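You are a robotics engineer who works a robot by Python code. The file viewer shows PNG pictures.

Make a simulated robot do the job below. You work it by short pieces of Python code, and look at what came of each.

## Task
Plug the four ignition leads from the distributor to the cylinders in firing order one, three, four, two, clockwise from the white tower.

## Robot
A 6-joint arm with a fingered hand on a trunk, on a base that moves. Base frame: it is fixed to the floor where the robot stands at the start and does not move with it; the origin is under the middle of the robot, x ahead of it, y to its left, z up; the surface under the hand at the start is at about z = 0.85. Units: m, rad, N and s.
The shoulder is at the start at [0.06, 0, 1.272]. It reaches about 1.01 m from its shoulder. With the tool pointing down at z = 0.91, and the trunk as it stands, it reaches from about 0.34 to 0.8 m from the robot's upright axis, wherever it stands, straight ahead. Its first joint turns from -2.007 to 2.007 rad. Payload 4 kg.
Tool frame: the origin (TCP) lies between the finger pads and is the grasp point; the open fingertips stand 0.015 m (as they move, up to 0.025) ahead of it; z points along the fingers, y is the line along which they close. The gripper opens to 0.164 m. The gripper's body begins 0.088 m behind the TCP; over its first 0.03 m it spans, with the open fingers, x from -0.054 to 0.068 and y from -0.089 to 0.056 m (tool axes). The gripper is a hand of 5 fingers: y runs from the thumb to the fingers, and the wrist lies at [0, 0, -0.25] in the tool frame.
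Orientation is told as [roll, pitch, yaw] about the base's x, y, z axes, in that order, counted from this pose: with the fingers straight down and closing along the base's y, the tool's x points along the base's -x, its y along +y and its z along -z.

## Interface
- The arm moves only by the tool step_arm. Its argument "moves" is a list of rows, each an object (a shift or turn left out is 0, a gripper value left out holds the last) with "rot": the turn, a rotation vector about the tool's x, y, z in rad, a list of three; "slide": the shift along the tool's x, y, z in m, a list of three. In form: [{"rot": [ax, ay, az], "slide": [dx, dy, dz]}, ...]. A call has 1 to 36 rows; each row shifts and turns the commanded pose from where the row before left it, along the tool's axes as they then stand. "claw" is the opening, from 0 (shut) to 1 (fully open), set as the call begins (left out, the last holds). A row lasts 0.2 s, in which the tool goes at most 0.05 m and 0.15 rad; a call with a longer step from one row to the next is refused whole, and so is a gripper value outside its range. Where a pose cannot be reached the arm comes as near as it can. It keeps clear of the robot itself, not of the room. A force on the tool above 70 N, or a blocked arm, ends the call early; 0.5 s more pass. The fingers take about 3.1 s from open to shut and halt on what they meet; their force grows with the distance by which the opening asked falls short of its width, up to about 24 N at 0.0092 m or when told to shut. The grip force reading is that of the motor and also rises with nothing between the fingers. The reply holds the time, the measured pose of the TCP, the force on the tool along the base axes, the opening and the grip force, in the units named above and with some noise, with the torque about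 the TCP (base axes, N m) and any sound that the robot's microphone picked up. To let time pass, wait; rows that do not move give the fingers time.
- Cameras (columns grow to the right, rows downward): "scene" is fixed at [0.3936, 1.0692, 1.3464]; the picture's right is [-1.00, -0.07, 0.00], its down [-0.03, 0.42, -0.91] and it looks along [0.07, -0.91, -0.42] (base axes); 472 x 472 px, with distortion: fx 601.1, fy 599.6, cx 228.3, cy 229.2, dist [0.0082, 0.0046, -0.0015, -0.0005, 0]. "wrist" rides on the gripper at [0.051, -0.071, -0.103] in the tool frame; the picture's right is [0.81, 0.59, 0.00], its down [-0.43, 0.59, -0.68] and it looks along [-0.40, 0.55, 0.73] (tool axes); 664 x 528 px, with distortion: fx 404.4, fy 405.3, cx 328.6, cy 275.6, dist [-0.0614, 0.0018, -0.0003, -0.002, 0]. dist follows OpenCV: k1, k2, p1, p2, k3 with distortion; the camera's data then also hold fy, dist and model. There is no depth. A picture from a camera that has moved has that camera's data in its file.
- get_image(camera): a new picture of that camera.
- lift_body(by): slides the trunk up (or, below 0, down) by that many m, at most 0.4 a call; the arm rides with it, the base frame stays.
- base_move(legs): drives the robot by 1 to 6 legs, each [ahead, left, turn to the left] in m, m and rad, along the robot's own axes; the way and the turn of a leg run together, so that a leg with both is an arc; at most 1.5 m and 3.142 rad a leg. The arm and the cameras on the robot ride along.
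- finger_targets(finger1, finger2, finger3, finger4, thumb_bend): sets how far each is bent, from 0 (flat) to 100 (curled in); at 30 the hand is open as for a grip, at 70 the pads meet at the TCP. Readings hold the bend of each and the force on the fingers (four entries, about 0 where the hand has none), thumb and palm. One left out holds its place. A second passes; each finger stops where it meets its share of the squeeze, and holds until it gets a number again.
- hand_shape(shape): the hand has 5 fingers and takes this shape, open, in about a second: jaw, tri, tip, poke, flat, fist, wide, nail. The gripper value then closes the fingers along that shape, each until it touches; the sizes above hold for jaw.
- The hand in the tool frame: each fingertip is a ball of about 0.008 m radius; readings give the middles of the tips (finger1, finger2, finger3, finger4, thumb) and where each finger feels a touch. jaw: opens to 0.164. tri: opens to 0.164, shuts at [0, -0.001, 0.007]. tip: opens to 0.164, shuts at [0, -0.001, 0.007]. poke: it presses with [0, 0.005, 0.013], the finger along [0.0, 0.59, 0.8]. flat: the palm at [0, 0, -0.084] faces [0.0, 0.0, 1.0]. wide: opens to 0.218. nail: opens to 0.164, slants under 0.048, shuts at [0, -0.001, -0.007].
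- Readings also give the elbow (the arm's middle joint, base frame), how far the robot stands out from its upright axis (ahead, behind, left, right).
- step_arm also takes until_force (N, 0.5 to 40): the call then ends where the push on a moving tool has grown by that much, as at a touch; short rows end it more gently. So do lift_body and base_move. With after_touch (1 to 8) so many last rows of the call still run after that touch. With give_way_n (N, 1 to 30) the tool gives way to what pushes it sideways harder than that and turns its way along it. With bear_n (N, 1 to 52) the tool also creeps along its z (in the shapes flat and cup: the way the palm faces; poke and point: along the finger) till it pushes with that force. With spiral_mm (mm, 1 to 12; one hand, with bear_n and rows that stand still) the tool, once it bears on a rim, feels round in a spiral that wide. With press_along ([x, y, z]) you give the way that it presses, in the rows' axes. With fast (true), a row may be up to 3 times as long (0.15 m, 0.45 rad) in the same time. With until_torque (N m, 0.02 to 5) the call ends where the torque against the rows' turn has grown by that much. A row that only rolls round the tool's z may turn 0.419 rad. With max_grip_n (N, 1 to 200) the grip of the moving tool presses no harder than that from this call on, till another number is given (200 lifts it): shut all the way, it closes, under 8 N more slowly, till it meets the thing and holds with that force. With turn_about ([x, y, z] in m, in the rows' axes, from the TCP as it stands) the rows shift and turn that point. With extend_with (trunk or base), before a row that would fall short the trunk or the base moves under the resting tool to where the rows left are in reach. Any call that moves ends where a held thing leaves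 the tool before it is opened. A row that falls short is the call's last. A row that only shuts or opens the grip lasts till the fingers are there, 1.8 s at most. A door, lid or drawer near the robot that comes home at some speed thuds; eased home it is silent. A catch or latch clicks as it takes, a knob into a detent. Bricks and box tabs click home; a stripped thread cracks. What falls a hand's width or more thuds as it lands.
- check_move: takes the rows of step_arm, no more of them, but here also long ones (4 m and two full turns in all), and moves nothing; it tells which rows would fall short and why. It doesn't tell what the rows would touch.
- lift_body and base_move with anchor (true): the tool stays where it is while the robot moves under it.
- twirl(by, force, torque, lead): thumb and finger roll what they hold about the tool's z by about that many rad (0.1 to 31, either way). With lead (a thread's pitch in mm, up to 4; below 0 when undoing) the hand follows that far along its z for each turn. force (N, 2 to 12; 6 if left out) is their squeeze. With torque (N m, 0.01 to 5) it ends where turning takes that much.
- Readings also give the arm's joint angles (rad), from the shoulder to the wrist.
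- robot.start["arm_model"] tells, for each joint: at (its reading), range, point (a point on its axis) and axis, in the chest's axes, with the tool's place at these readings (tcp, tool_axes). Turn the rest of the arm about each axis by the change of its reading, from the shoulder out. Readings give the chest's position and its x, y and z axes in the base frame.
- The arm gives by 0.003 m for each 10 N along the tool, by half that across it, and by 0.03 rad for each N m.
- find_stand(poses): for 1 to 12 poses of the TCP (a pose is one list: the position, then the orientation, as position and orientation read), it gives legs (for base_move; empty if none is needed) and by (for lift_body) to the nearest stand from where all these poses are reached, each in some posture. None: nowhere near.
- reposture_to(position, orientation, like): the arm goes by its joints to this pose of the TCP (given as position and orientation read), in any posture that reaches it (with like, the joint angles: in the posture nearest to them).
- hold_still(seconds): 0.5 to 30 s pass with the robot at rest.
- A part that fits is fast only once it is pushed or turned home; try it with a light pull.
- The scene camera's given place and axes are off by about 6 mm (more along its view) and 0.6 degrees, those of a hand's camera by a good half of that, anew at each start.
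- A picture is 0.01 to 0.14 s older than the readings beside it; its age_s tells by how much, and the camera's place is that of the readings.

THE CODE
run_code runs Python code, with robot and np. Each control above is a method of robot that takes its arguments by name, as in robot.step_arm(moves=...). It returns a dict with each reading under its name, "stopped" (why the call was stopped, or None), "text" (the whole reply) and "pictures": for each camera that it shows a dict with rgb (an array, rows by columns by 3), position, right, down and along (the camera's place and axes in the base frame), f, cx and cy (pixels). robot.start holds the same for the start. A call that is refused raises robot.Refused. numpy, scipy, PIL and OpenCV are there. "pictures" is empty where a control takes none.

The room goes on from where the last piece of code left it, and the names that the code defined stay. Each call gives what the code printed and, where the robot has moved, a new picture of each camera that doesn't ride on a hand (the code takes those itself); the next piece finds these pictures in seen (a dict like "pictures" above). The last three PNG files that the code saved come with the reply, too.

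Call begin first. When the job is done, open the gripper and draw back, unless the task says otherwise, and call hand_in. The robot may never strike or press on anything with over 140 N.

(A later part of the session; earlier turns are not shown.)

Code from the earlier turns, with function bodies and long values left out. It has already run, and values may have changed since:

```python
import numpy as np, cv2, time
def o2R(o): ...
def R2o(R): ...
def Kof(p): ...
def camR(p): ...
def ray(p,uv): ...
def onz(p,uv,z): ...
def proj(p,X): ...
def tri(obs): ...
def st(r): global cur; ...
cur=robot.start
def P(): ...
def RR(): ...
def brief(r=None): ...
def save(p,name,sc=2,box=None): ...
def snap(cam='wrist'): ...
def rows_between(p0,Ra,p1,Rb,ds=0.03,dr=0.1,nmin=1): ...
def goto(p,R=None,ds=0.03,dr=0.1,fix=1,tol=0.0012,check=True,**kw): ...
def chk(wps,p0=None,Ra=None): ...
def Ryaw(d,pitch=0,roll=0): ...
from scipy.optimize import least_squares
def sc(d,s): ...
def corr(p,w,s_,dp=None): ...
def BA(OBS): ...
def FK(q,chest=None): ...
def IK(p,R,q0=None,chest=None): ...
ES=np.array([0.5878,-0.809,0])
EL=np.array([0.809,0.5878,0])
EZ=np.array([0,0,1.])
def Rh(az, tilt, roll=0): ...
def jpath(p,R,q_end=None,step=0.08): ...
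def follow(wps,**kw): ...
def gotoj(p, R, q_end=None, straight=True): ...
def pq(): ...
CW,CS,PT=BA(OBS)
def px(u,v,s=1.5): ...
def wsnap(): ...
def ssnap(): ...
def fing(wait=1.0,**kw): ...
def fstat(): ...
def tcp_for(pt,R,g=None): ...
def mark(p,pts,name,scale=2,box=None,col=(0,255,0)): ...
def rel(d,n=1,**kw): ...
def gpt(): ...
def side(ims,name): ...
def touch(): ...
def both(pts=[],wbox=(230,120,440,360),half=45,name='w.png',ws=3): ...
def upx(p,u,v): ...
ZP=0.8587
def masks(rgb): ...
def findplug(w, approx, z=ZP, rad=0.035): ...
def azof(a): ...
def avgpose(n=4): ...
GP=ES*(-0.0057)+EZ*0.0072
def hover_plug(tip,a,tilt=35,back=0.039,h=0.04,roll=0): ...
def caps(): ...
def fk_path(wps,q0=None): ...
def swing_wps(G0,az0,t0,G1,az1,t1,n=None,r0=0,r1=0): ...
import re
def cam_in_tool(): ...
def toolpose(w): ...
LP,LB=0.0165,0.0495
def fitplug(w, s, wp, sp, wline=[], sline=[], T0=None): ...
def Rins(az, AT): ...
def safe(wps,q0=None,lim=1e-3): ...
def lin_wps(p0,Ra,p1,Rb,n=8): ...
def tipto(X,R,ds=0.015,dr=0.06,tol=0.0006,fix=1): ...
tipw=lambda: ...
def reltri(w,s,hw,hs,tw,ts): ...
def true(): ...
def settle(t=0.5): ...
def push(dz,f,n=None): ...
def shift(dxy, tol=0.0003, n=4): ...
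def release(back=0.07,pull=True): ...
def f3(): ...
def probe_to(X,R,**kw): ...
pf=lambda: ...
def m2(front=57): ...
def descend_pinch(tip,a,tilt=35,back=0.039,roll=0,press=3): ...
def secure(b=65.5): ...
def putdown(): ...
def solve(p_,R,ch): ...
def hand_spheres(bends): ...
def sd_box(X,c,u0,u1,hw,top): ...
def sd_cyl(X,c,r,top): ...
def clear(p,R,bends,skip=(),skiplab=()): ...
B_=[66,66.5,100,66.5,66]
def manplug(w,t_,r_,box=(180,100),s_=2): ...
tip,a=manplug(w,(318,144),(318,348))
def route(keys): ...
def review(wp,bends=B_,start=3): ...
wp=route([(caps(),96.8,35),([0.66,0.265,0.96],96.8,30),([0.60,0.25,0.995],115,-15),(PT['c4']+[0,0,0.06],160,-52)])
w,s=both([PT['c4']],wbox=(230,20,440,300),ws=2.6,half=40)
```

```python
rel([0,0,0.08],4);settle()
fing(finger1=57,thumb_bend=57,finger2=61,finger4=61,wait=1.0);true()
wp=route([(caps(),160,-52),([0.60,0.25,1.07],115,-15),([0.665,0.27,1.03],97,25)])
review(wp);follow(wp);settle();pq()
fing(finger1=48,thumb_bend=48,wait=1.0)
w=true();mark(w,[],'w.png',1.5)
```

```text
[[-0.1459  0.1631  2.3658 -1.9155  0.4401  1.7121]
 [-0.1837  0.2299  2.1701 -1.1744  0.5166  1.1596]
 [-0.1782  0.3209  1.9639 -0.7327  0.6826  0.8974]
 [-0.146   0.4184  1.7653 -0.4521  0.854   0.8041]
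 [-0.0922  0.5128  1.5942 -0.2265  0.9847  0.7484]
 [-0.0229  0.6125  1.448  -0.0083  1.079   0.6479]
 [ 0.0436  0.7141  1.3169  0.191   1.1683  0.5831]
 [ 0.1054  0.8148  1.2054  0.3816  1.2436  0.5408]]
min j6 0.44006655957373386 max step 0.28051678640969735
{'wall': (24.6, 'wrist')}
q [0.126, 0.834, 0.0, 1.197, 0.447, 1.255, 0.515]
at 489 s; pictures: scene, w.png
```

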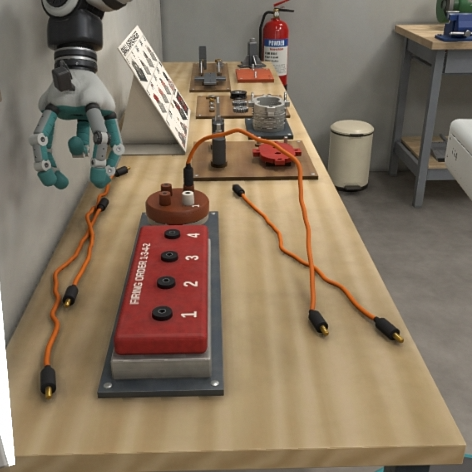

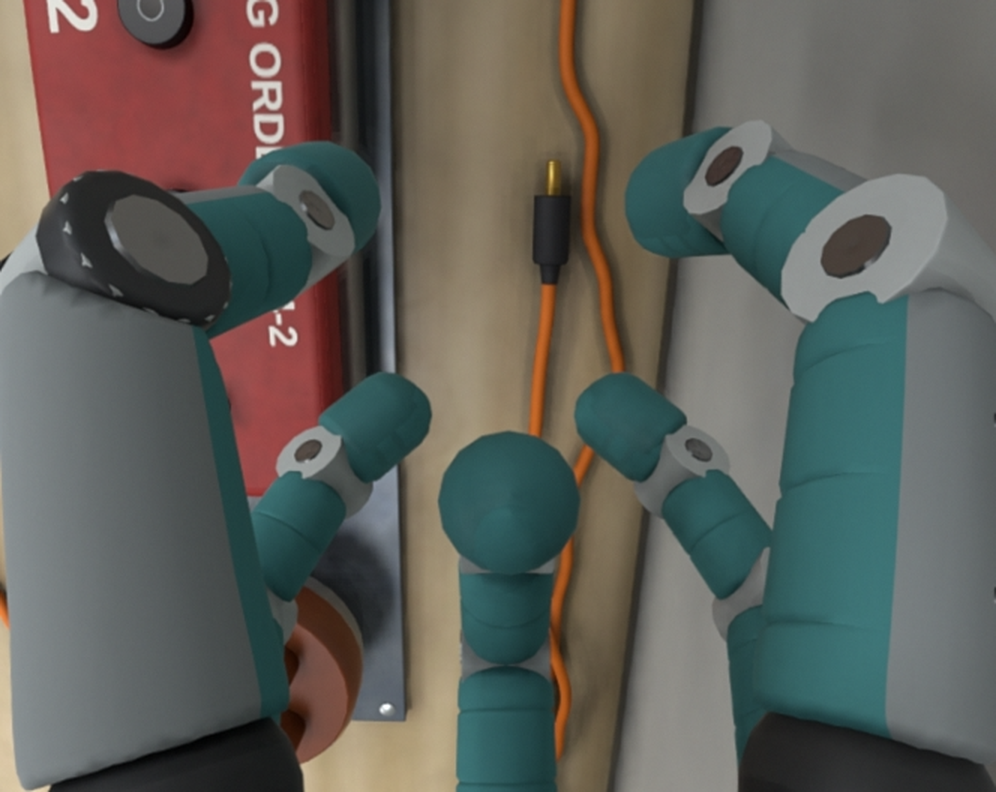

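```python
tip,a=manplug(w,(554,160),(550,264),(0,0),1.5);print('D cable',onz(w,px(592,245),0.853),'plate',onz(w,px(396,245),0.858),'wall',onz(w,px(676,245),0.85))
fing(finger1=58,thumb_bend=58,finger2=63.5,finger4=63.5,wait=1.0);true()
R=Rh(azof(a),35);G=tip-a*0.036;n_=np.array([a[1],-a[0],0])
print(clear(tcp_for(G+[0,0,0.01],R),R,[58,63.5,100,63.5,58])[:4])
goto(tcp_for(G+[0,0,0.05]-n_*0.003,R),R,ds=0.015,fix=0,until_force=4);settle()
goto(tcp_for(G+[0,0,0.02]-n_*0.002,R),R,ds=0.008,fix=0,until_force=4);settle()
i1=mark(wsnap(),[],None,2,(180,100,490,400))
goto(tcp_for(G+[0,0,0.010]-n_*0.002,R),R,ds=0.004,fix=0,until_force=3);settle();print(caps(),cur['finger forces'])
goto(tcp_for(G+[0,0,0.008]-n_*0.011,R),R,ds=0.003,fix=0,until_force=5);settle();print(caps(),cur['finger forces'])
goto(tcp_for(G+[0,0,0.002]-n_*0.017,R),R,ds=0.003,fix=0,until_force=5);settle();print(caps(),cur['finger forces'])
goto(tcp_for(G+[0,0,0.002]-n_*0.023,R),R,ds=0.003,fix=0,until_force=5);settle();print(caps(),cur['finger forces'])
w=wsnap();side([i1,mark(w,[],None,2,(180,100,490,400))],'w.png')
```

```text
[0.6843 0.3422 0.8587] 96.34200113296724 len 0.04838116209634933
D cable [0.7098 0.3057 0.853 ] plate [0.6132 0.2936 0.858 ] wall [0.7529 0.3114 0.85  ]
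[(-1.5, 'wall', 'wrist'), (8.0, 'table', 'f4.tip'), (34.6, 'cover', 'f4.1'), (35.6, 'plate', 'f4.1')]
[0.6852 0.3049 0.8651] [0.1, 0.0, 0.2, 0.0, 0.0, 0.0]
[0.6776 0.3024 0.865 ] [0.0, 1.0, 0.0, 0.0, 0.1, 0.1]
STOPPED stopped in row 4: the force on the tool changed by as much as was asked; the commanded pose now lies on the row's line, as far along as the tool got
[0.6736 0.3012 0.8608] [0.0, 0.0, 0.1, 0.0, 0.1, 0.0]
[0.6657 0.3015 0.8585] [0.0, 0.2, 0.1, 0.0, 0.1, 0.0]
at 507 s; pictures: scene, w.png
```

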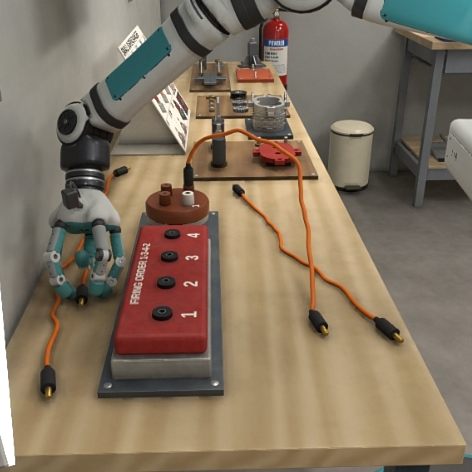

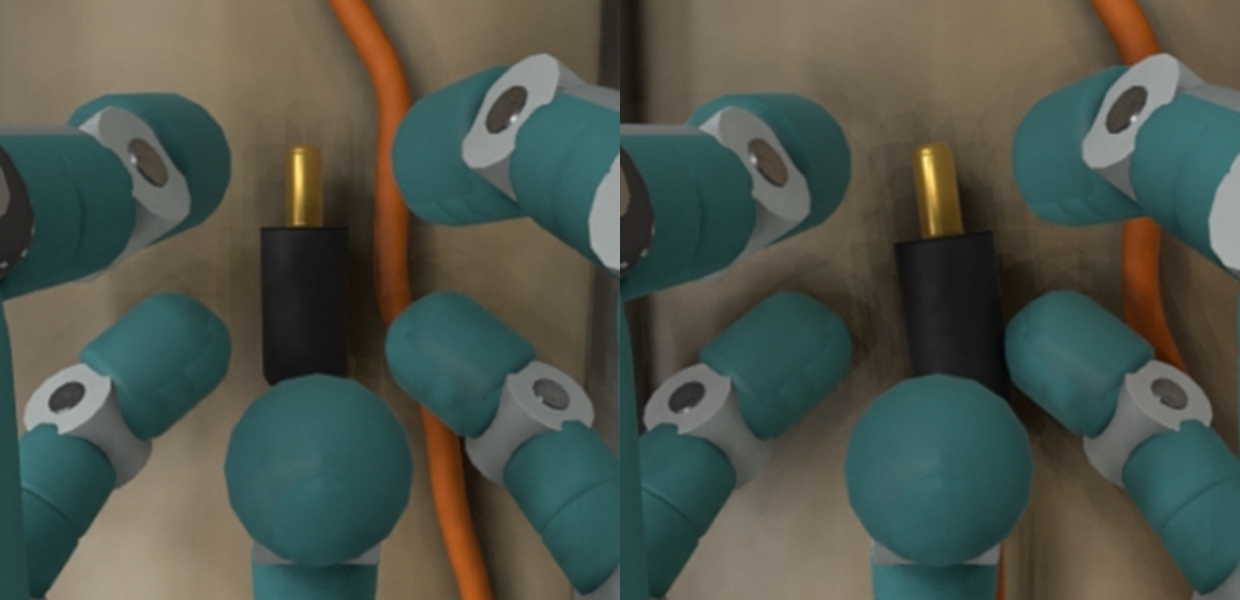

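```python
def touches():
    l=[x for x in cur['text'].split('\n') if x.startswith('touch')]
    if not l: return [None]*5
    return eval(re.sub(r'(?<=[\[ ])-(?=[,\]])','None',l[0][7:]))
def pinchq(n=5,tilt=35):
    dn=-np.sin(np.radians(tilt))*ES+np.cos(np.radians(tilt))*EZ;o=[]
    for i in range(n):
        st(robot.hold_still(seconds=0.5));T=touches()
        if T[1] is None or T[3] is None: print('no touch');return
        o.append([np.array(T[1])@dn,np.array(T[3])@dn,np.linalg.norm(np.array(T[1])-T[3]),T[1][2],T[3][2]])
    true();print('contact down f2,f4, sep, z2,z4 (mm)',np.round(np.mean(o,0)*1000,1),cur['finger forces'])
def press_table(f=2.5,maxn=10):
    for i in range(maxn):
        ff=cur['finger forces']
        if min(ff[1],ff[3])>=f or max(ff[1],ff[3])>=f*2.6 or cur['mean force'][2]>14: break
        rel([0,0,-0.0012 if max(ff[1],ff[3])<0.5 else -0.0008]);settle()
    print('press',caps(),cur['finger forces'],cur['mean force'])
def descend_pinch(tip,a,tilt=35,back=0.039,roll=0,az=None,high=True):
    R=Rh(azof(a) if az is None else az,tilt,roll);G=tip-a*back
    if high:
        goto(tcp_for(G+[0,0,0.015],R),R,ds=0.01,fix=0,until_force=5);settle()
    goto(tcp_for(G+[0,0,0.005],R),R,ds=0.004,fix=0,until_force=5);settle()
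    fing(finger2=63.5,finger4=63.5,wait=0);
    rel([0,0,-0.003],2);settle()
    e=tcp_for(G,R)-P();print('xy err',np.round(e[:2]*1000,1))
    if np.linalg.norm(e[:2])>0.0012: rel([e[0],e[1],0]);settle()
    fing(finger2=65.3,finger4=65.3,wait=0);settle()
    press_table()
def close_pinch():
    fing(finger2=100,finger4=100,wait=0.5);true();fstat();print(cur['mean force'])
    fing(finger2=100,finger4=100,wait=0.5);true();fstat();print(cur['mean force'])
tip,a=manplug(w,(930-620,145),(957-620,370))
descend_pinch(tip,a,az=101,high=False)
mark(wsnap(),[],'w.png',2,(180,100,490,400))
```

```text
[0.6625 0.3379 0.8587] 103.26781845404308 len 0.040447572353652914
xy err [-1.   0.1]
press [0.6732 0.2972 0.859 ] [0.1, 5.3, 0.0, 3.0, 0.0, 0.0] [0.61, 2.75, 8.4]
at 519 s; pictures: scene, w.png
```

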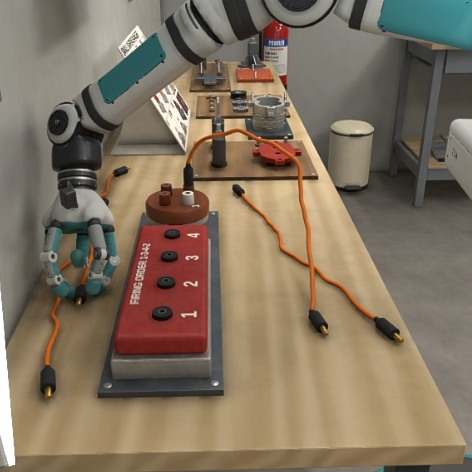

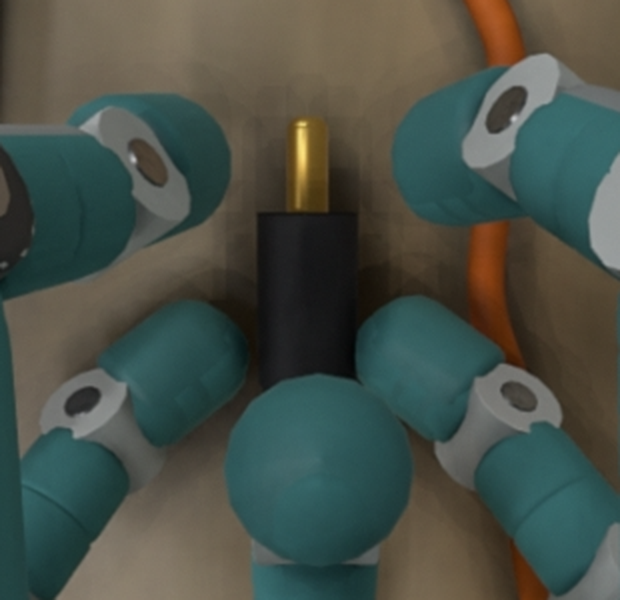

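```python
print([None if t is None else np.round(P()+RR()@np.array(t),4) for t in touches()])
close_pinch()
rel([0,0,0.006],3);fing(finger2=100,finger4=100,wait=0.5);rel([0,0,0.010],3);fing(finger2=100,finger4=100,wait=0.5);fstat();pinchq()
mark(wsnap(),[],'w.png',2.5,(230,120,440,360))
```

```text
[None, array([0.6864, 0.3034, 0.8508]), None, array([0.6588, 0.296 , 0.8512]), None]
bend [57.0, 68.0, 100.0, 66.0, 57.0] ff [0.1, 3.6, 0.0, 8.4, 0.0, 0.0] tips(s,l,z)mm [[29.2, 21.4, 7.1], [-2.4, 13.0, 5.7], [21.5, 1.0, -46.9], [-4.3, -16.1, 5.5], [28.0, -20.7, 5.8]]
[1.13, -1.24, 4.46]
bend [57.0, 69.0, 100.0, 67.0, 57.0] ff [0.0, 8.1, 0.0, 8.9, 0.1, 0.0] tips(s,l,z)mm [[29.2, 21.4, 7.1], [-1.8, 11.8, 6.4], [21.5, 1.0, -46.9], [-3.0, -14.7, 6.1], [28.0, -20.7, 5.8]]
[0.31, -0.57, 0.85]
bend [57.0, 69.0, 100.0, 67.0, 57.0] ff [0.0, 8.3, 0.1, 8.5, 0.0, 0.1] tips(s,l,z)mm [[29.2, 21.4, 7.1], [-1.1, 11.2, 6.5], [21.5, 1.0, -46.9], [-1.9, -15.9, 6.0], [28.0, -20.7, 5.8]]
contact down f2,f4, sep, z2,z4 (mm) [ 6.2  5.2 17.3  6.4  5.1] [0.1, 8.3, 0.1, 8.3, 0.0, 0.0]
at 529 s; pictures: scene, w.png
```

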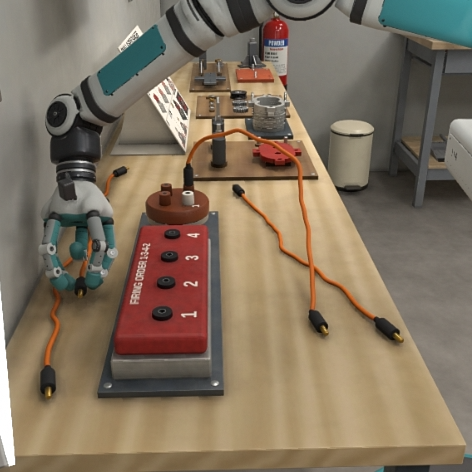

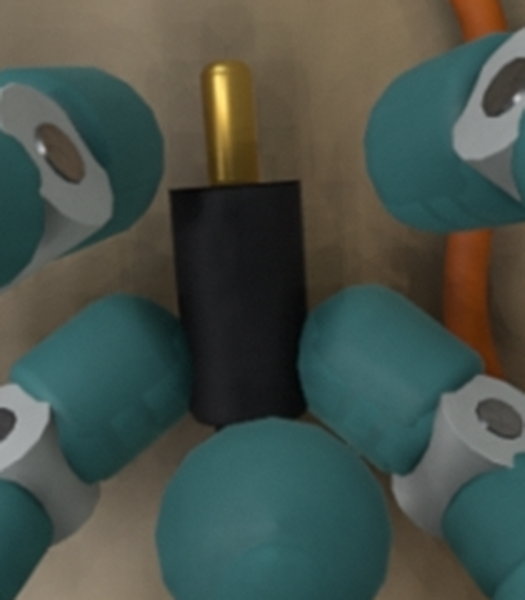

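```python
def front(thr=0.35,bmax=66):
    b1=b5=63;fing(finger1=61,thumb_bend=61,wait=1.0)
    while True:
        fing(finger1=b1,thumb_bend=b5,wait=0.5);ff=cur['finger forces']
        n1=ff[0]<thr and b1<bmax;n5=ff[4]<thr and b5<bmax
        if not(n1 or n5): break
        b1+=0.5*n1;b5+=0.5*n5
    true();print('front',b1,b5);fstat()
def carry(wp,chunk=5):
    for i in range(0,len(wp),chunk):
        r=follow(wp[i:i+chunk]);stp=r['stopped'];settle();T=touches();ff=cur['finger forces']
        print(i,np.round(caps(),3),ff[:5],[None if t is None else t[2] for t in (T[1],T[3])],cur['mean force'])
        if stp or min(ff[1],ff[3])<5.5: print('CHECK');return False
    return True
front()
wp=route([(caps(),101,35),([0.672,0.29,0.90],101,25),([0.668,0.28,0.955],100,-15),([0.655,0.265,0.985],105,-35)])
review(wp);carry(wp)
```

```text
front 66.0 64.5
bend [65.0, 69.0, 100.0, 67.0, 63.0] ff [0.6, 8.2, 0.0, 7.2, 1.6, 0.0] tips(s,l,z)mm [[14.1, 10.7, 6.6], [-3.9, 11.3, 5.9], [21.5, 1.0, -46.9], [-2.7, -15.5, 6.5], [14.1, -10.1, 4.3]]
[[ 0.1168  1.1437  1.0566  0.5695  1.1881  0.35  ]
 [ 0.0713  1.0314  1.1535  0.4076  1.0917  0.4667]
 [ 0.0066  0.9507  1.2292  0.2122  1.0058  0.6329]
 [-0.0625  0.8969  1.2782 -0.01    0.9644  0.8305]
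 [-0.1328  0.869   1.3046 -0.2411  0.972   1.0367]
 [-0.193   0.8434  1.349  -0.4565  0.9945  1.1933]
 [-0.2461  0.8179  1.413  -0.6641  1.0208  1.3303]]
min j6 0.9614576644733439 max step 0.0773391111979873
{'wall': (10.2, 'wrist')}
0 [0.667 0.287 0.91 ] [0.8, 8.0, 0.0, 7.3, 1.7] [0.0061, 0.0049] [0.09, 0.17, -0.27]
5 [0.667 0.288 0.935] [2.5, 7.0, 0.0, 8.6, 0.6] [0.006, 0.0063] [0.26, -0.02, -0.19]
10 [0.663 0.275 0.964] [2.2, 6.9, 0.0, 8.5, 0.6] [0.0056, 0.0061] [0.2, -0.09, -0.77]
15 [0.651 0.267 0.982] [3.0, 6.6, 0.0, 8.2, 0.9] [0.0046, 0.0069] [-0.12, -0.14, -0.5]
at 554 s; pictures: scene
```

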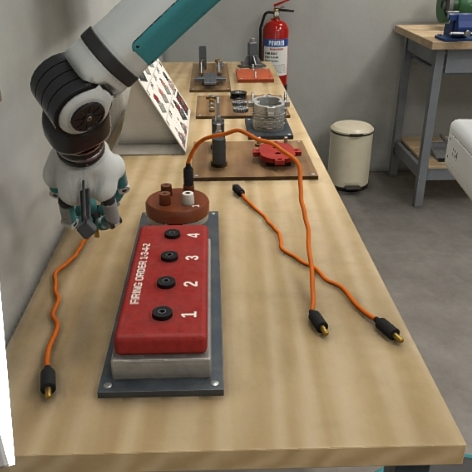

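```python
wp=route([(caps(),105,-35),([0.60,0.245,0.987],125,-45),(PT['c4']+[0,0,0.058],162,-52)])
review(wp,start=0);ok=carry(wp);pq()
w,s=both([PT['c4']],wbox=(230,20,440,300),ws=2.6,half=40)
```

```text
[[-0.2715  0.7728  1.5289 -0.8011  0.9794  1.405 ]
 [-0.2838  0.7012  1.686  -0.951   0.8951  1.465 ]
 [-0.2917  0.6352  1.8374 -1.1309  0.8222  1.5574]
 [-0.2879  0.5765  1.9737 -1.3273  0.7515  1.6576]
 [-0.2696  0.5248  2.093  -1.5442  0.6821  1.7636]
 [-0.2398  0.4797  2.2036 -1.804   0.6334  1.9026]
 [-0.1959  0.4424  2.3039 -2.1016  0.6115  2.0657]
 [-0.1353  0.4144  2.3917 -2.4201  0.6203  2.2323]]
min j6 0.6115368019022032 max step 0.16054143422998512
{}
0 [0.606 0.247 0.986] [1.9, 4.6, 0.1, 5.6, 0.6] [0.0074, 0.0079] [0.63, 0.52, -0.2]
CHECK
q [-0.29, 0.635, 0.0, 1.834, -1.126, 0.822, 1.55]
at 558 s; pictures: scene, w.png
```

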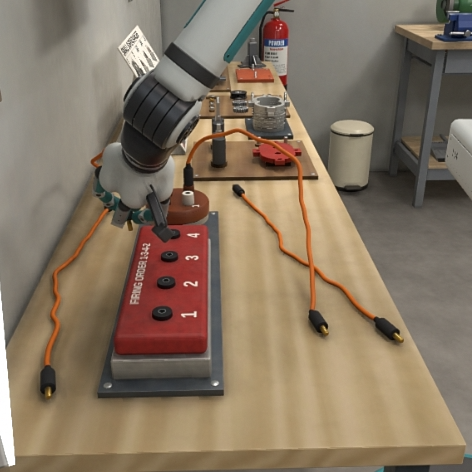

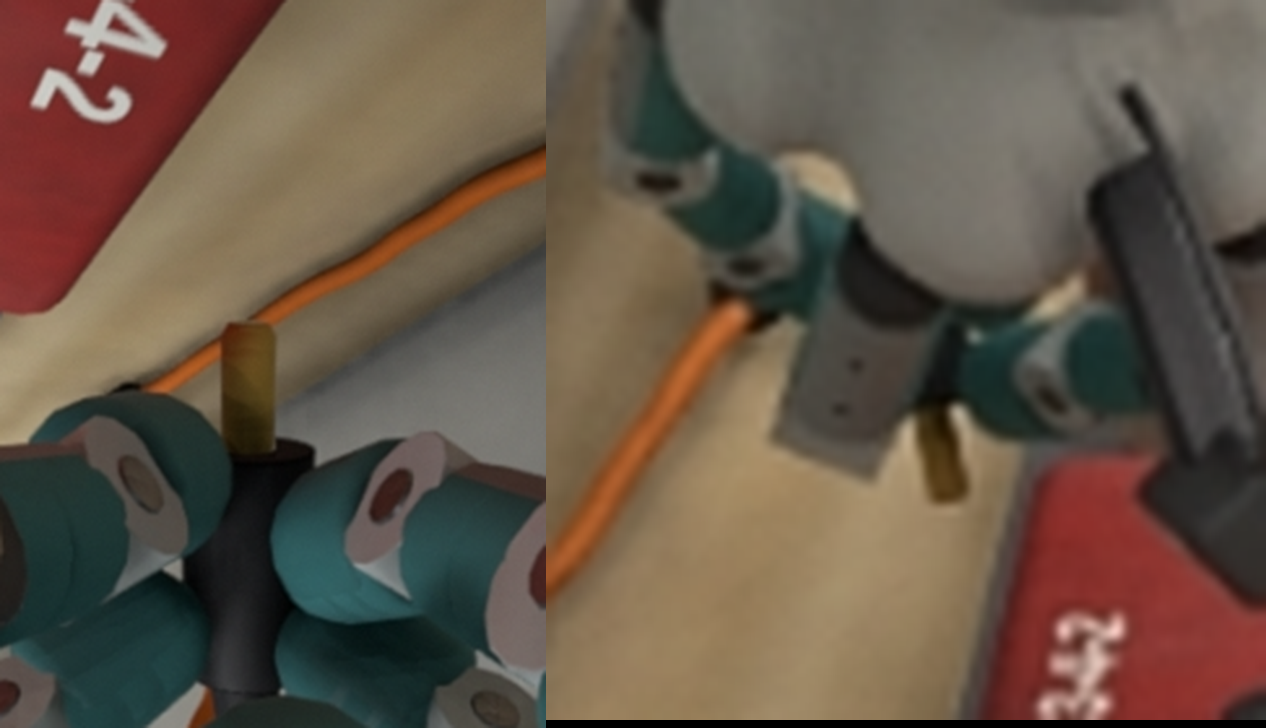

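```python
wp=route([(caps(),125,-45),([0.655,0.262,0.965],106,-28),([0.668,0.275,0.915],101,5),([0.668,0.285,0.885],100,22)])
review(wp,start=0)
for i in range(0,len(wp),6):
    follow(wp[i:i+6]);print(i,np.round(caps(),3),cur['finger forces'][:5],cur['ft_force'],cur['torque'])
settle();fstat();touch()
w,s=both([],wbox=(230,120,440,360),ws=2.6,half=60)
```

```text
[[-0.2836  0.6558  1.7986 -1.0808  0.8135  1.5111]
 [-0.2334  0.7729  1.5314 -0.7157  0.9083  1.3032]
 [-0.1711  0.8294  1.4071 -0.4556  0.9237  1.1356]
 [-0.1031  0.8651  1.3491 -0.2108  0.916   0.9433]
 [-0.0344  0.9183  1.2846  0.0292  0.9421  0.7586]
 [ 0.0272  0.9824  1.2263  0.2423  0.9898  0.5916]
 [ 0.0827  1.0624  1.1597  0.4286  1.0624  0.4478]]
min j6 0.8135441065683379 max step 0.13270999504588887
{'cover': (17.0, 'f4.1'), 'wall': (15.5, 'wrist')}
0 [0.651 0.266 0.961] [1.7, 5.1, 0.0, 5.6, 0.6] [-0.8, -0.3, -0.4] [0.0, 0.05, 0.01]
6 [0.659 0.276 0.93 ] [1.5, 5.2, 0.1, 5.6, 0.6] [0.2, 1.1, 0.5] [0.03, 0.04, -0.01]
12 [0.666 0.28  0.893] [1.3, 5.2, 0.0, 5.8, 0.6] [0.1, 0.2, -0.1] [-0.01, 0.02, -0.01]
18 [0.663 0.287 0.887] [1.2, 5.2, 0.0, 5.8, 0.3] [1.0, 0.5, -0.3] [0.04, 0.03, -0.01]
bend [68.0, 71.0, 100.0, 67.0, 64.0] ff [1.3, 5.3, 0.1, 5.7, 0.3, 0.0] tips(s,l,z)mm [[11.0, 8.1, 5.6], [-3.5, 7.7, 3.5], [21.5, 1.0, -46.9], [-1.6, -15.6, 5.9], [18.3, -14.1, 7.5]]
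['touch: [[0.01, -0.0061, 0.0128], [0.0001, 0.0059, 0.0075], -, [-0.0098, -0.0042, 0.0084], [0.0019, -0.0188, 0.0137]]']
at 565 s; pictures: scene, w.png
```

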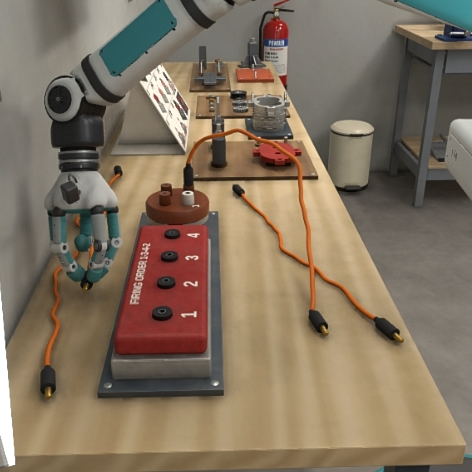

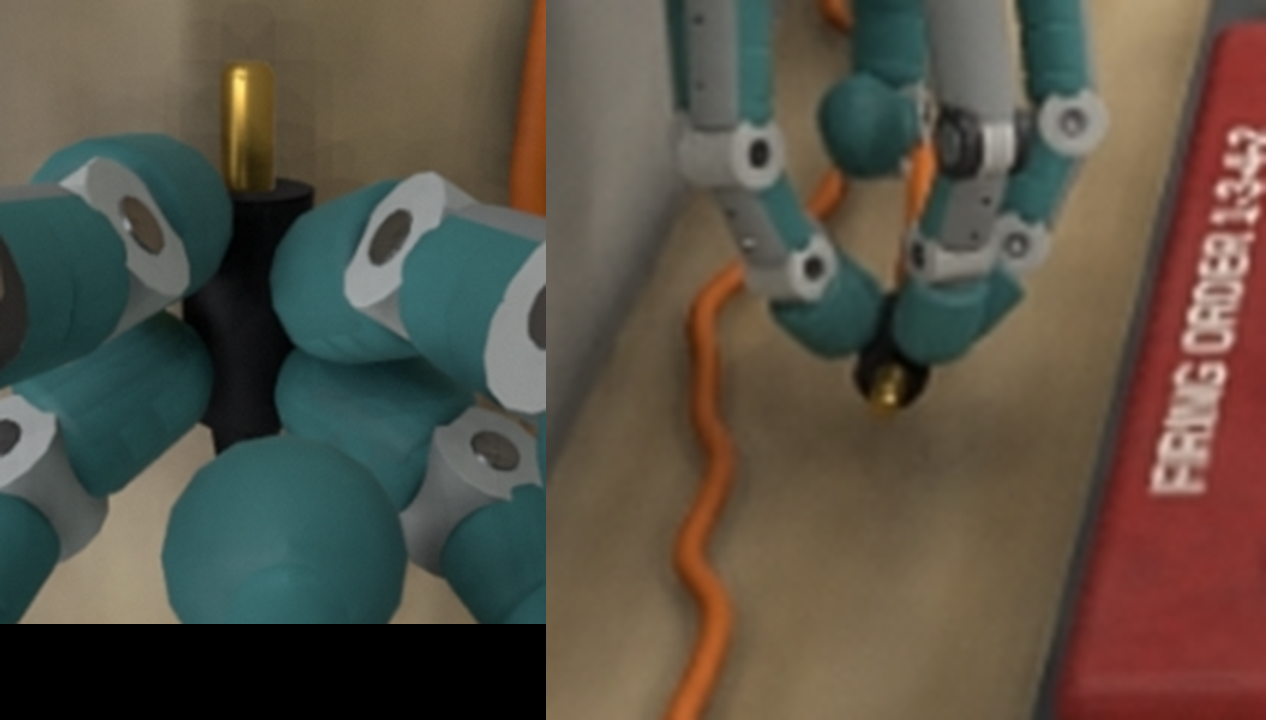

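```python
wp=route([(caps(),100,22),([0.668,0.287,0.874],98,30)]);follow(wp);settle()
rel([0,0,-0.012],8,until_force=2.5);settle();print(caps(),cur['mean force'])
fing(finger1=57,thumb_bend=57,wait=0.5);fing(finger2=62,finger4=62,wait=0.5);true()
R=Rh(98,35);goto(tcp_for([0.668,0.29,0.895],R),R,ds=0.008,fix=0);settle()
w=wsnap();mark(w,[],'w.png',2,(180,100,490,400))
```

```text
[0.6638 0.2874 0.8666] [0.27, -0.1, 1.76]
at 574 s; pictures: scene, w.png
```

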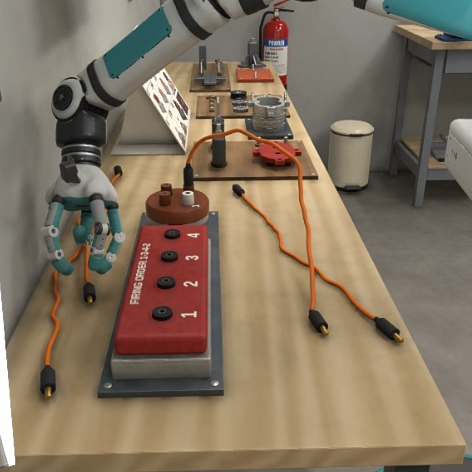

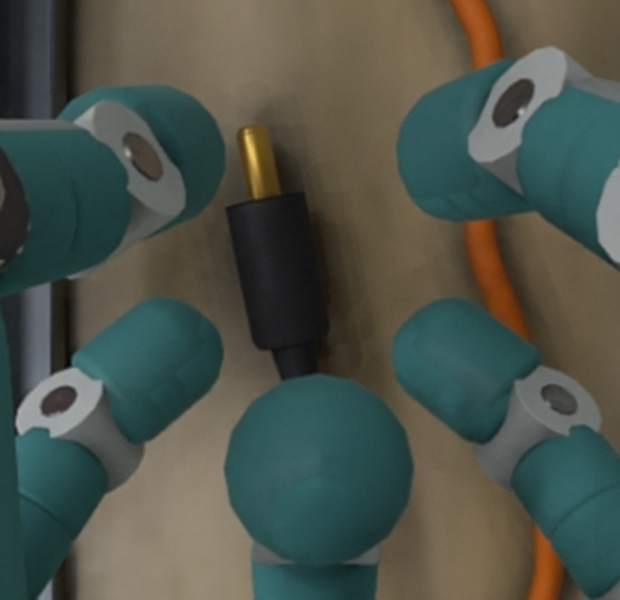

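```python
tip,a=manplug(w,(252,127),(291,345))
R=Rh(106,35);print(clear(tcp_for(tip-a*0.0375,R),R,[57,63.5,100,63.5,57])[:4])
descend_pinch(tip,a,az=106,back=0.0365)
i1=mark(wsnap(),[],None,2.5,(230,120,440,360))
close_pinch()
rel([0,0,0.006],3);fing(finger2=100,finger4=100,wait=0.5);rel([0,0,0.008],3);fing(finger2=100,finger4=100,wait=0.5);fstat();pinchq()
side([i1,mark(wsnap(),[],None,2.5,(230,120,440,360))],'w.png')
```

```text
[0.6512 0.3316 0.8587] 108.10179840509244 len 0.048908295983701264
[(-2.0, 'table', 'f4.tip'), (1.0, 'wall', 'wrist'), (10.9, 'plate', 'f4.2'), (14.8, 'cover', 'f4.1')]
xy err [ 0.5 -1.1]
press [0.6611 0.2939 0.8582] [0.0, 4.5, 0.0, 4.4, 0.0, 0.0] [1.48, 1.92, 8.42]
bend [56.0, 68.0, 100.0, 67.0, 56.0] ff [0.0, 5.1, 0.0, 7.2, 0.1, 0.0] tips(s,l,z)mm [[30.1, 21.0, 6.2], [-4.1, 13.5, 6.3], [21.5, 1.0, -46.9], [-3.1, -15.1, 4.7], [29.1, -20.8, 6.6]]
[0.64, -0.59, 3.75]
bend [56.0, 68.0, 100.0, 68.0, 56.0] ff [0.0, 8.5, 0.1, 8.1, 0.1, 0.0] tips(s,l,z)mm [[30.1, 21.0, 6.2], [-1.0, 12.9, 5.6], [21.5, 1.0, -46.9], [-2.0, -15.7, 3.3], [29.1, -20.8, 6.6]]
[0.41, -0.13, 0.04]
bend [56.0, 68.0, 100.0, 69.0, 56.0] ff [0.1, 8.3, 0.1, 8.3, 0.1, 0.0] tips(s,l,z)mm [[30.1, 21.0, 6.2], [-1.0, 12.9, 5.6], [21.5, 1.0, -46.9], [-1.5, -14.0, 4.1], [29.1, -20.8, 6.6]]
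contact down f2,f4, sep, z2,z4 (mm) [ 5.1  4.2 16.9  5.3  4. ] [0.0, 8.3, 0.0, 8.4, 0.1, 0.0]
at 599 s; pictures: scene, w.png
```

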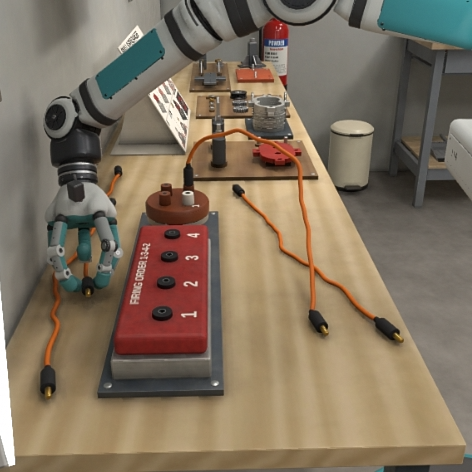

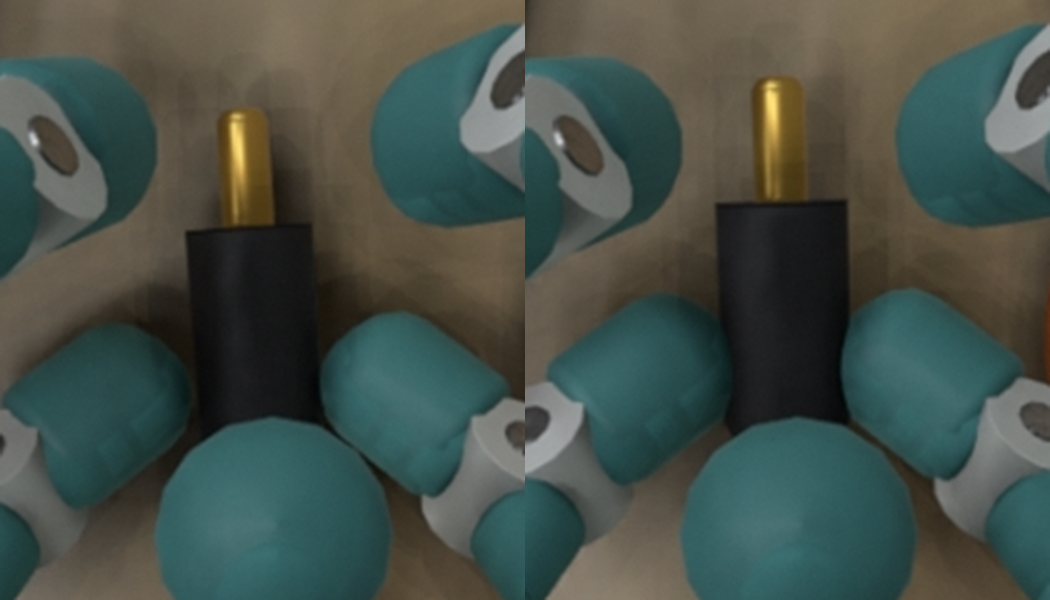

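```python
front(thr=0.8,bmax=65.5)
def tipsl(): return np.array(cur['fingertips'])@np.array([ES,EL,EZ]).T*1000
def route(keys,da=2.0,dd=0.006):
    wp=[]
    for (G0,a0,t0),(G1,a1,t1) in zip(keys[:-1],keys[1:]):
        n=int(max(abs(a1-a0)/da,abs(t1-t0)/da,np.linalg.norm(np.array(G1)-np.array(G0))/dd))+1
        wp+=swing_wps(G0,a0,t0,G1,a1,t1,n)
    return wp
def carry(wp,chunk=4,drop=1.0,verbose=1):
    ff=cur['finger forces'];f0=ff[1]+ff[3];prev=(P(),RR())
    for i in range(0,len(wp),chunk):
        rows=[]
        for p_,R_ in wp[i:i+chunk]: rows+=rows_between(prev[0],prev[1],p_,R_,0.03,0.1);prev=(p_,R_)
        r=st(robot.step_arm(moves=rows));T=touches();ff=cur['finger forces'];t=tipsl()
        ok=T[1] is not None and T[3] is not None
        if verbose and (i//chunk)%verbose==0: print(i,np.round(caps(),3),ff[:5],'z',[round(T[k][2]*1000,1) for k in (1,3)] if ok else None,'sep',round(t[1,1]-t[3,1],1),'l',round((t[1,1]+t[3,1])/2,1))
        if r['stopped'] or not ok or ff[1]+ff[3]<f0-2*drop: print('CHECK',i,r['stopped'],ff);settle();return False
    settle();return True
wp=route([(caps(),106,35),([0.655,0.285,0.90],106,25),([0.65,0.27,0.945],106,-10)])
review(wp);ok=carry(wp)
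mark(wsnap(),[],'w.png',2.5,(230,120,440,360))
```

```text
front 65.0 65.0
bend [66.0, 67.0, 100.0, 69.0, 64.0] ff [0.8, 10.0, 0.1, 7.5, 2.9, 0.0] tips(s,l,z)mm [[10.3, 14.4, 5.9], [-3.6, 14.8, 5.8], [21.5, 1.0, -46.9], [-2.2, -12.5, 3.6], [13.5, -9.5, 4.2]]
[[ 0.1274  1.1768  1.0182  0.5605  1.2521  0.2732]
 [ 0.1037  1.0669  1.1389  0.4707  1.1632  0.3206]
 [ 0.0668  0.9856  1.2248  0.3588  1.075   0.4019]
 [ 0.0231  0.922   1.2923  0.2262  0.9976  0.5109]
 [-0.0234  0.8708  1.348   0.0754  0.9388  0.6422]
 [-0.0717  0.832   1.3934 -0.0911  0.902   0.7916]]
min j6 0.8904896870750668 max step 0.04410036333845424
{'wall': (11.1, 'wrist'), 'cover': (12.0, 'f4.1')}
0 [0.659 0.294 0.892] [0.8, 9.8, 0.0, 7.4, 3.1] z [5.6, 3.9] sep 27.3 l 1.2
4 [0.654 0.287 0.908] [0.8, 9.9, 0.1, 7.4, 3.4] z [6.0, 4.2] sep 27.3 l 1.2
8 [0.652 0.285 0.915] [1.8, 8.1, 0.1, 8.1, 0.5] z [5.1, 3.6] sep 28.0 l 0.8
12 [0.651 0.281 0.924] [2.0, 8.0, 0.0, 8.2, 0.8] z [5.5, 3.8] sep 28.0 l 0.8
16 [0.648 0.28  0.935] [1.8, 8.4, 0.0, 8.2, 0.9] z [4.7, 4.0] sep 28.0 l 0.8
20 [0.648 0.275 0.944] [1.9, 8.3, 0.0, 7.9, 1.2] z [4.7, 4.1] sep 28.0 l 0.8
at 623 s; pictures: scene, w.png
```

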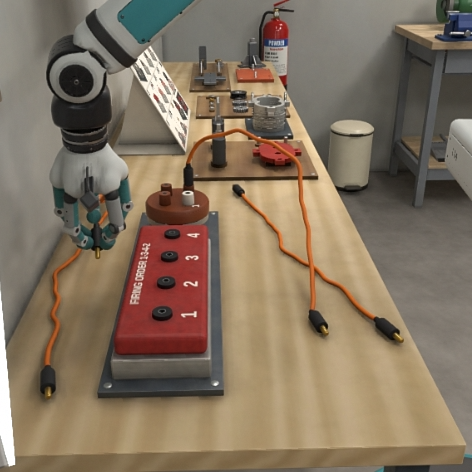

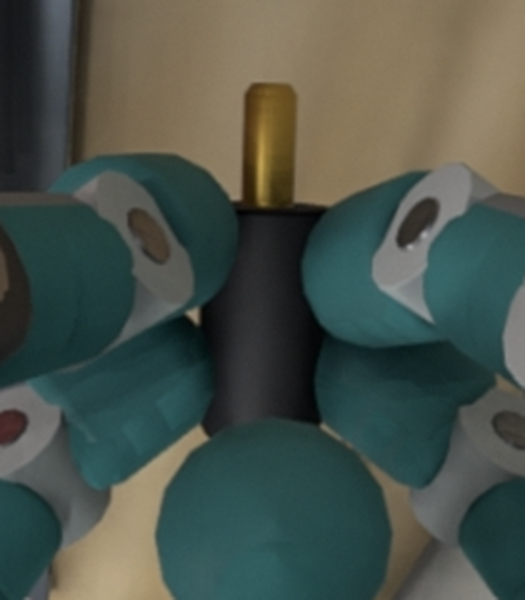

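```python
wp=route([(caps(),106,-10),([0.63,0.26,0.98],108,-22),([0.57,0.235,0.985],116,-35),(PT['c4']+[0,0,0.058],120,-52)])
review(wp,start=0);ok=carry(wp,chunk=3)
w,s=both([PT['c4']],wbox=(230,20,440,300),ws=2.6,half=50)
```

```text
[[-0.1227  0.7946  1.4453 -0.2569  0.8846  0.9439]
 [-0.155   0.7406  1.5126 -0.3956  0.8814  1.0497]
 [-0.1849  0.6878  1.5938 -0.5333  0.873   1.1516]
 [-0.208   0.629   1.7216 -0.6783  0.8258  1.2519]
 [-0.2311  0.5758  1.8458 -0.8386  0.791   1.374 ]
 [-0.265   0.5507  1.947  -1.0327  0.7956  1.5483]
 [-0.3079  0.5604  2.0222 -1.234   0.8516  1.7506]]
min j6 0.779449074694783 max step 0.05492479811303319
{}
0 [0.642 0.273 0.959] [1.9, 8.2, 0.0, 8.0, 1.6] z [4.7, 3.3] sep 28.0 l 0.8
3 [0.635 0.268 0.971] [2.1, 8.3, 0.0, 8.0, 1.7] z [5.0, 3.9] sep 28.0 l 0.8
6 [0.626 0.262 0.982] [2.1, 8.6, 0.0, 8.0, 1.5] z [5.2, 3.7] sep 28.0 l 0.8
9 [0.611 0.255 0.983] [2.2, 8.3, 0.1, 7.9, 1.7] z [5.7, 3.5] sep 28.0 l 0.8
12 [0.591 0.248 0.983] [2.0, 8.5, 0.1, 7.9, 1.5] z [5.0, 4.2] sep 28.0 l 0.8
15 [0.577 0.241 0.984] [1.8, 7.3, 0.0, 7.0, 1.7] z [7.2, 5.5] sep 28.0 l 0.8
CHECK 15 None [1.8, 7.3, 0.0, 7.0, 1.7, 0.1]
at 635 s; pictures: scene, w.png
```

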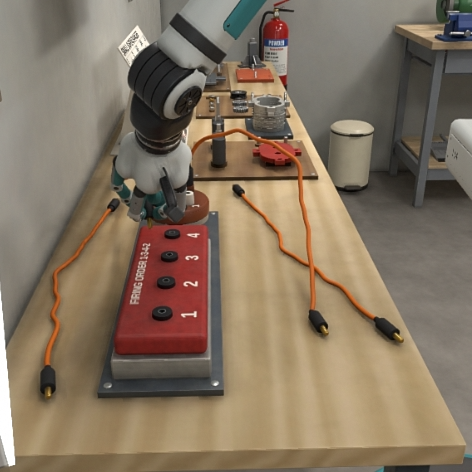

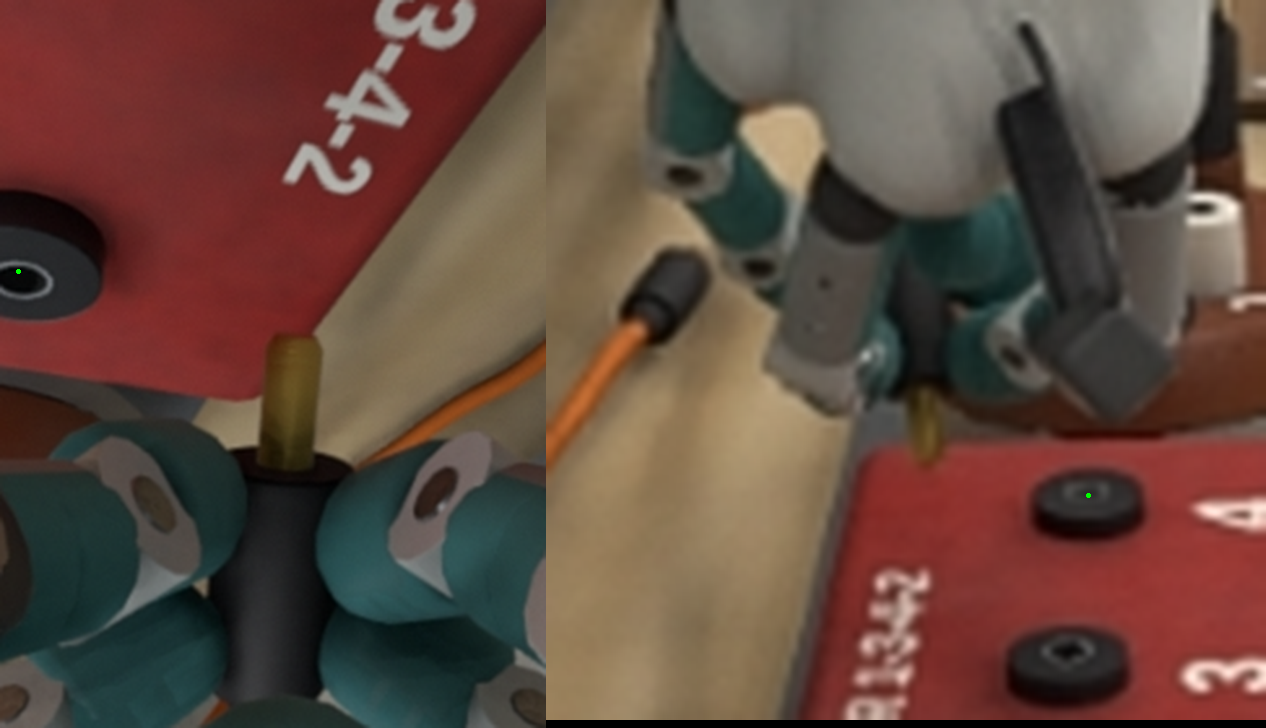

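```python
def ft(n=10):
    F=[];T=[];C=[]
    for i in range(n):
        r=st(robot.hold_still(seconds=0.5));F.append(r['mean force']);T.append(r['torque']);C.append([t if t is not None else [np.nan]*3 for t in touches()])
    true();print('F',np.mean(F,0),'T',np.mean(T,0),'sdT',np.std(T,0));print('contacts s,l,z',np.round(np.nanmean(C,0)@np.array([ES,EL,EZ]).T*1000,1).tolist())
import warnings;warnings.simplefilter('ignore')
ft();fstat()
w=wsnap();mark(w,[],'w.png',1.5)
```

```text
F [ 0.004 -0.051 -0.321] T [0.046 0.012 0.006] sdT [0.0136 0.0244 0.0242]
contacts s,l,z [[8.5, 9.6, 8.9], [-3.7, 8.7, 6.9], [nan, nan, nan], [-2.2, -8.3, 5.2], [14.9, -7.0, 10.9]]
bend [66.0, 68.0, 100.0, 69.0, 64.0] ff [1.8, 7.3, 0.0, 6.9, 1.7, 0.0] tips(s,l,z)mm [[11.3, 14.8, 5.9], [-3.6, 14.8, 5.8], [21.5, 1.0, -46.9], [-1.1, -13.2, 5.1], [16.6, -12.0, 6.8]]
at 640 s; pictures: scene, w.png
```

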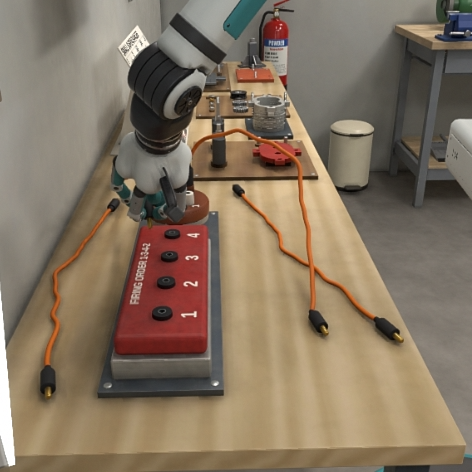

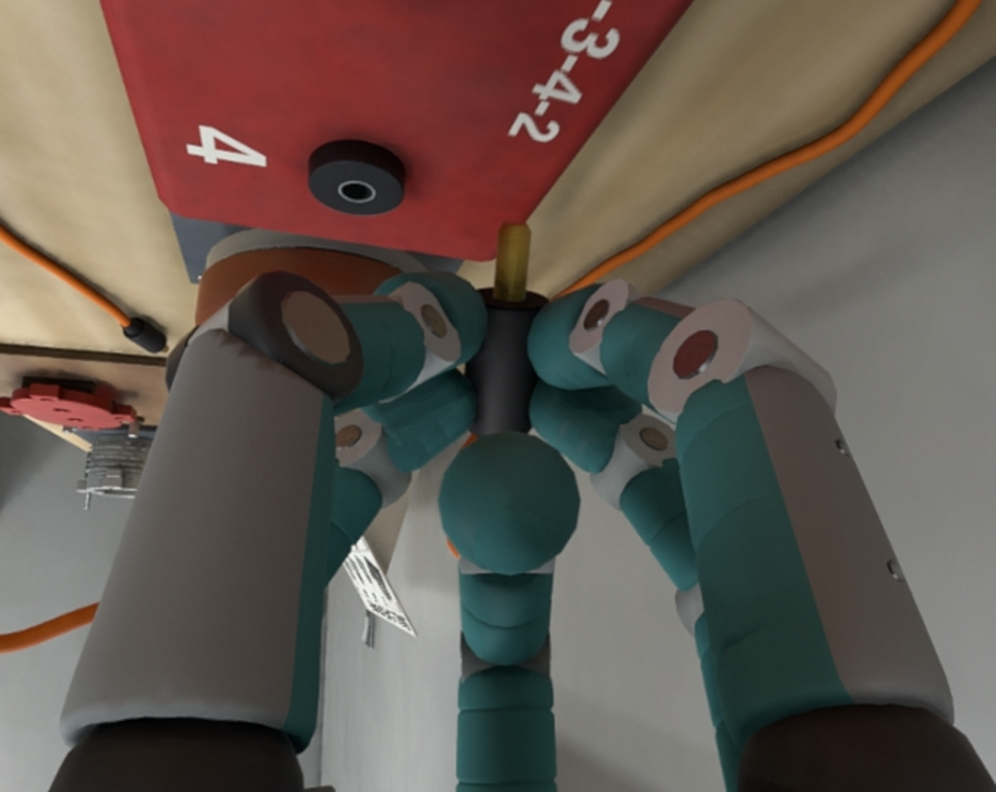

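```python
w,s=both([],wbox=(290,130,390,300),ws=4.2,half=22)
```

```text
at 640 s; pictures: w.png
```

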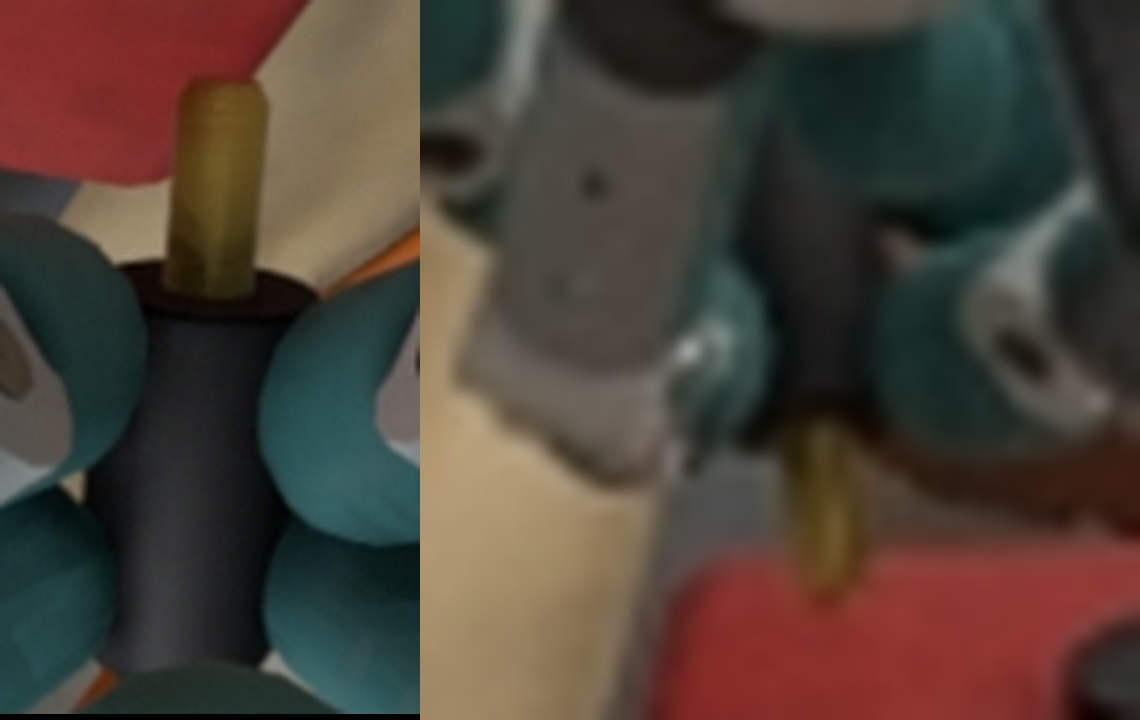

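```python
def fitplug(w,s,wp,sp,wline=[],sline=[],theta=None,width=None,gsig=0.002):
    p0,R=toolpose(w)
    def geo(x):
        th,ph=x[3],x[4]; a=np.cos(ph)*(np.cos(th)*ES+np.sin(th)*EZ)+np.sin(ph)*EL
        return x[:3],a
    def f(x):
        t,a=geo(x);T=p0+R@t;A=R@a;res=[]
        for cam,pts,ln,sg in ((w,wp,wline,0.7),(s,sp,sline,0.5)):
            for d,uv in pts.items(): res+=list((proj(cam,T-A*d)[0]-upx(cam,*uv))/sg)
            e=proj(cam,[T,T-A*0.05]);n=np.array([e[0,1]-e[1,1],e[1,0]-e[0,0]]);n/=np.linalg.norm(n)
            for uv in ln: res.append((upx(cam,*uv)-e[0])@n/sg)
        g=GP-t; g=g-a*(g@a); dn=np.cross(EL,a); res.append((g@dn)/gsig)
        if theta is not None: res.append((np.degrees(x[3])-theta[0])/theta[1])
        return np.array(res)
    a0=np.cos(.7)*ES+np.sin(.7)*EZ
    o=least_squares(f,np.r_[GP+a0*0.039,0.7,0],x_scale=[.001]*3+[.03,.03])
    t,a=geo(o.x);sd=np.sqrt(np.diag(np.linalg.pinv(o.jac.T@o.jac)))
    print('tip(s,l,z)mm',np.round(np.array([ES,EL,EZ])@t*1000,1),'theta,phi',np.round(np.degrees(o.x[3:]),1),'sd',np.round(sd[:3]*1000,1),np.round(np.degrees(sd[3:]),1),'res',np.round(o.fun,1))
    print('world tip',p0+R@t,'axis',R@a)
    return t,a
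TT,AT=fitplug(w,s,{0:(224,84),LP:(209,292)},{0:(828,584)},[(187,600)],[(812,380)],theta=(17,2))
wf=wsnap();print('c4 seen at',px(356,190),'predicted',proj(wf,PT['c4']))
H4=onz(wf,px(356,190),0.9265);print(H4,onz(wf,px(356,190),0.9255))
```

```text
tip(s,l,z)mm [34.4  3.3 19.6] theta,phi [16.5  3.6] sd [0.5 0.7 1.5] [1.8 0.4] res [-0.  -0.8 -0.1  1.1 -0.2  0.4  0.7  1.5  0.3 -0.2]
world tip [0.568  0.2633 0.9528] axis [-0.2133  0.6019 -0.7695]
c4 seen at [237.1667 126.5   ] predicted [[236.8084 123.9871]]
[0.5425 0.2216 0.9265] [0.5428 0.2201 0.9255]
at 640 s; pictures: none, as the robot has not moved
```

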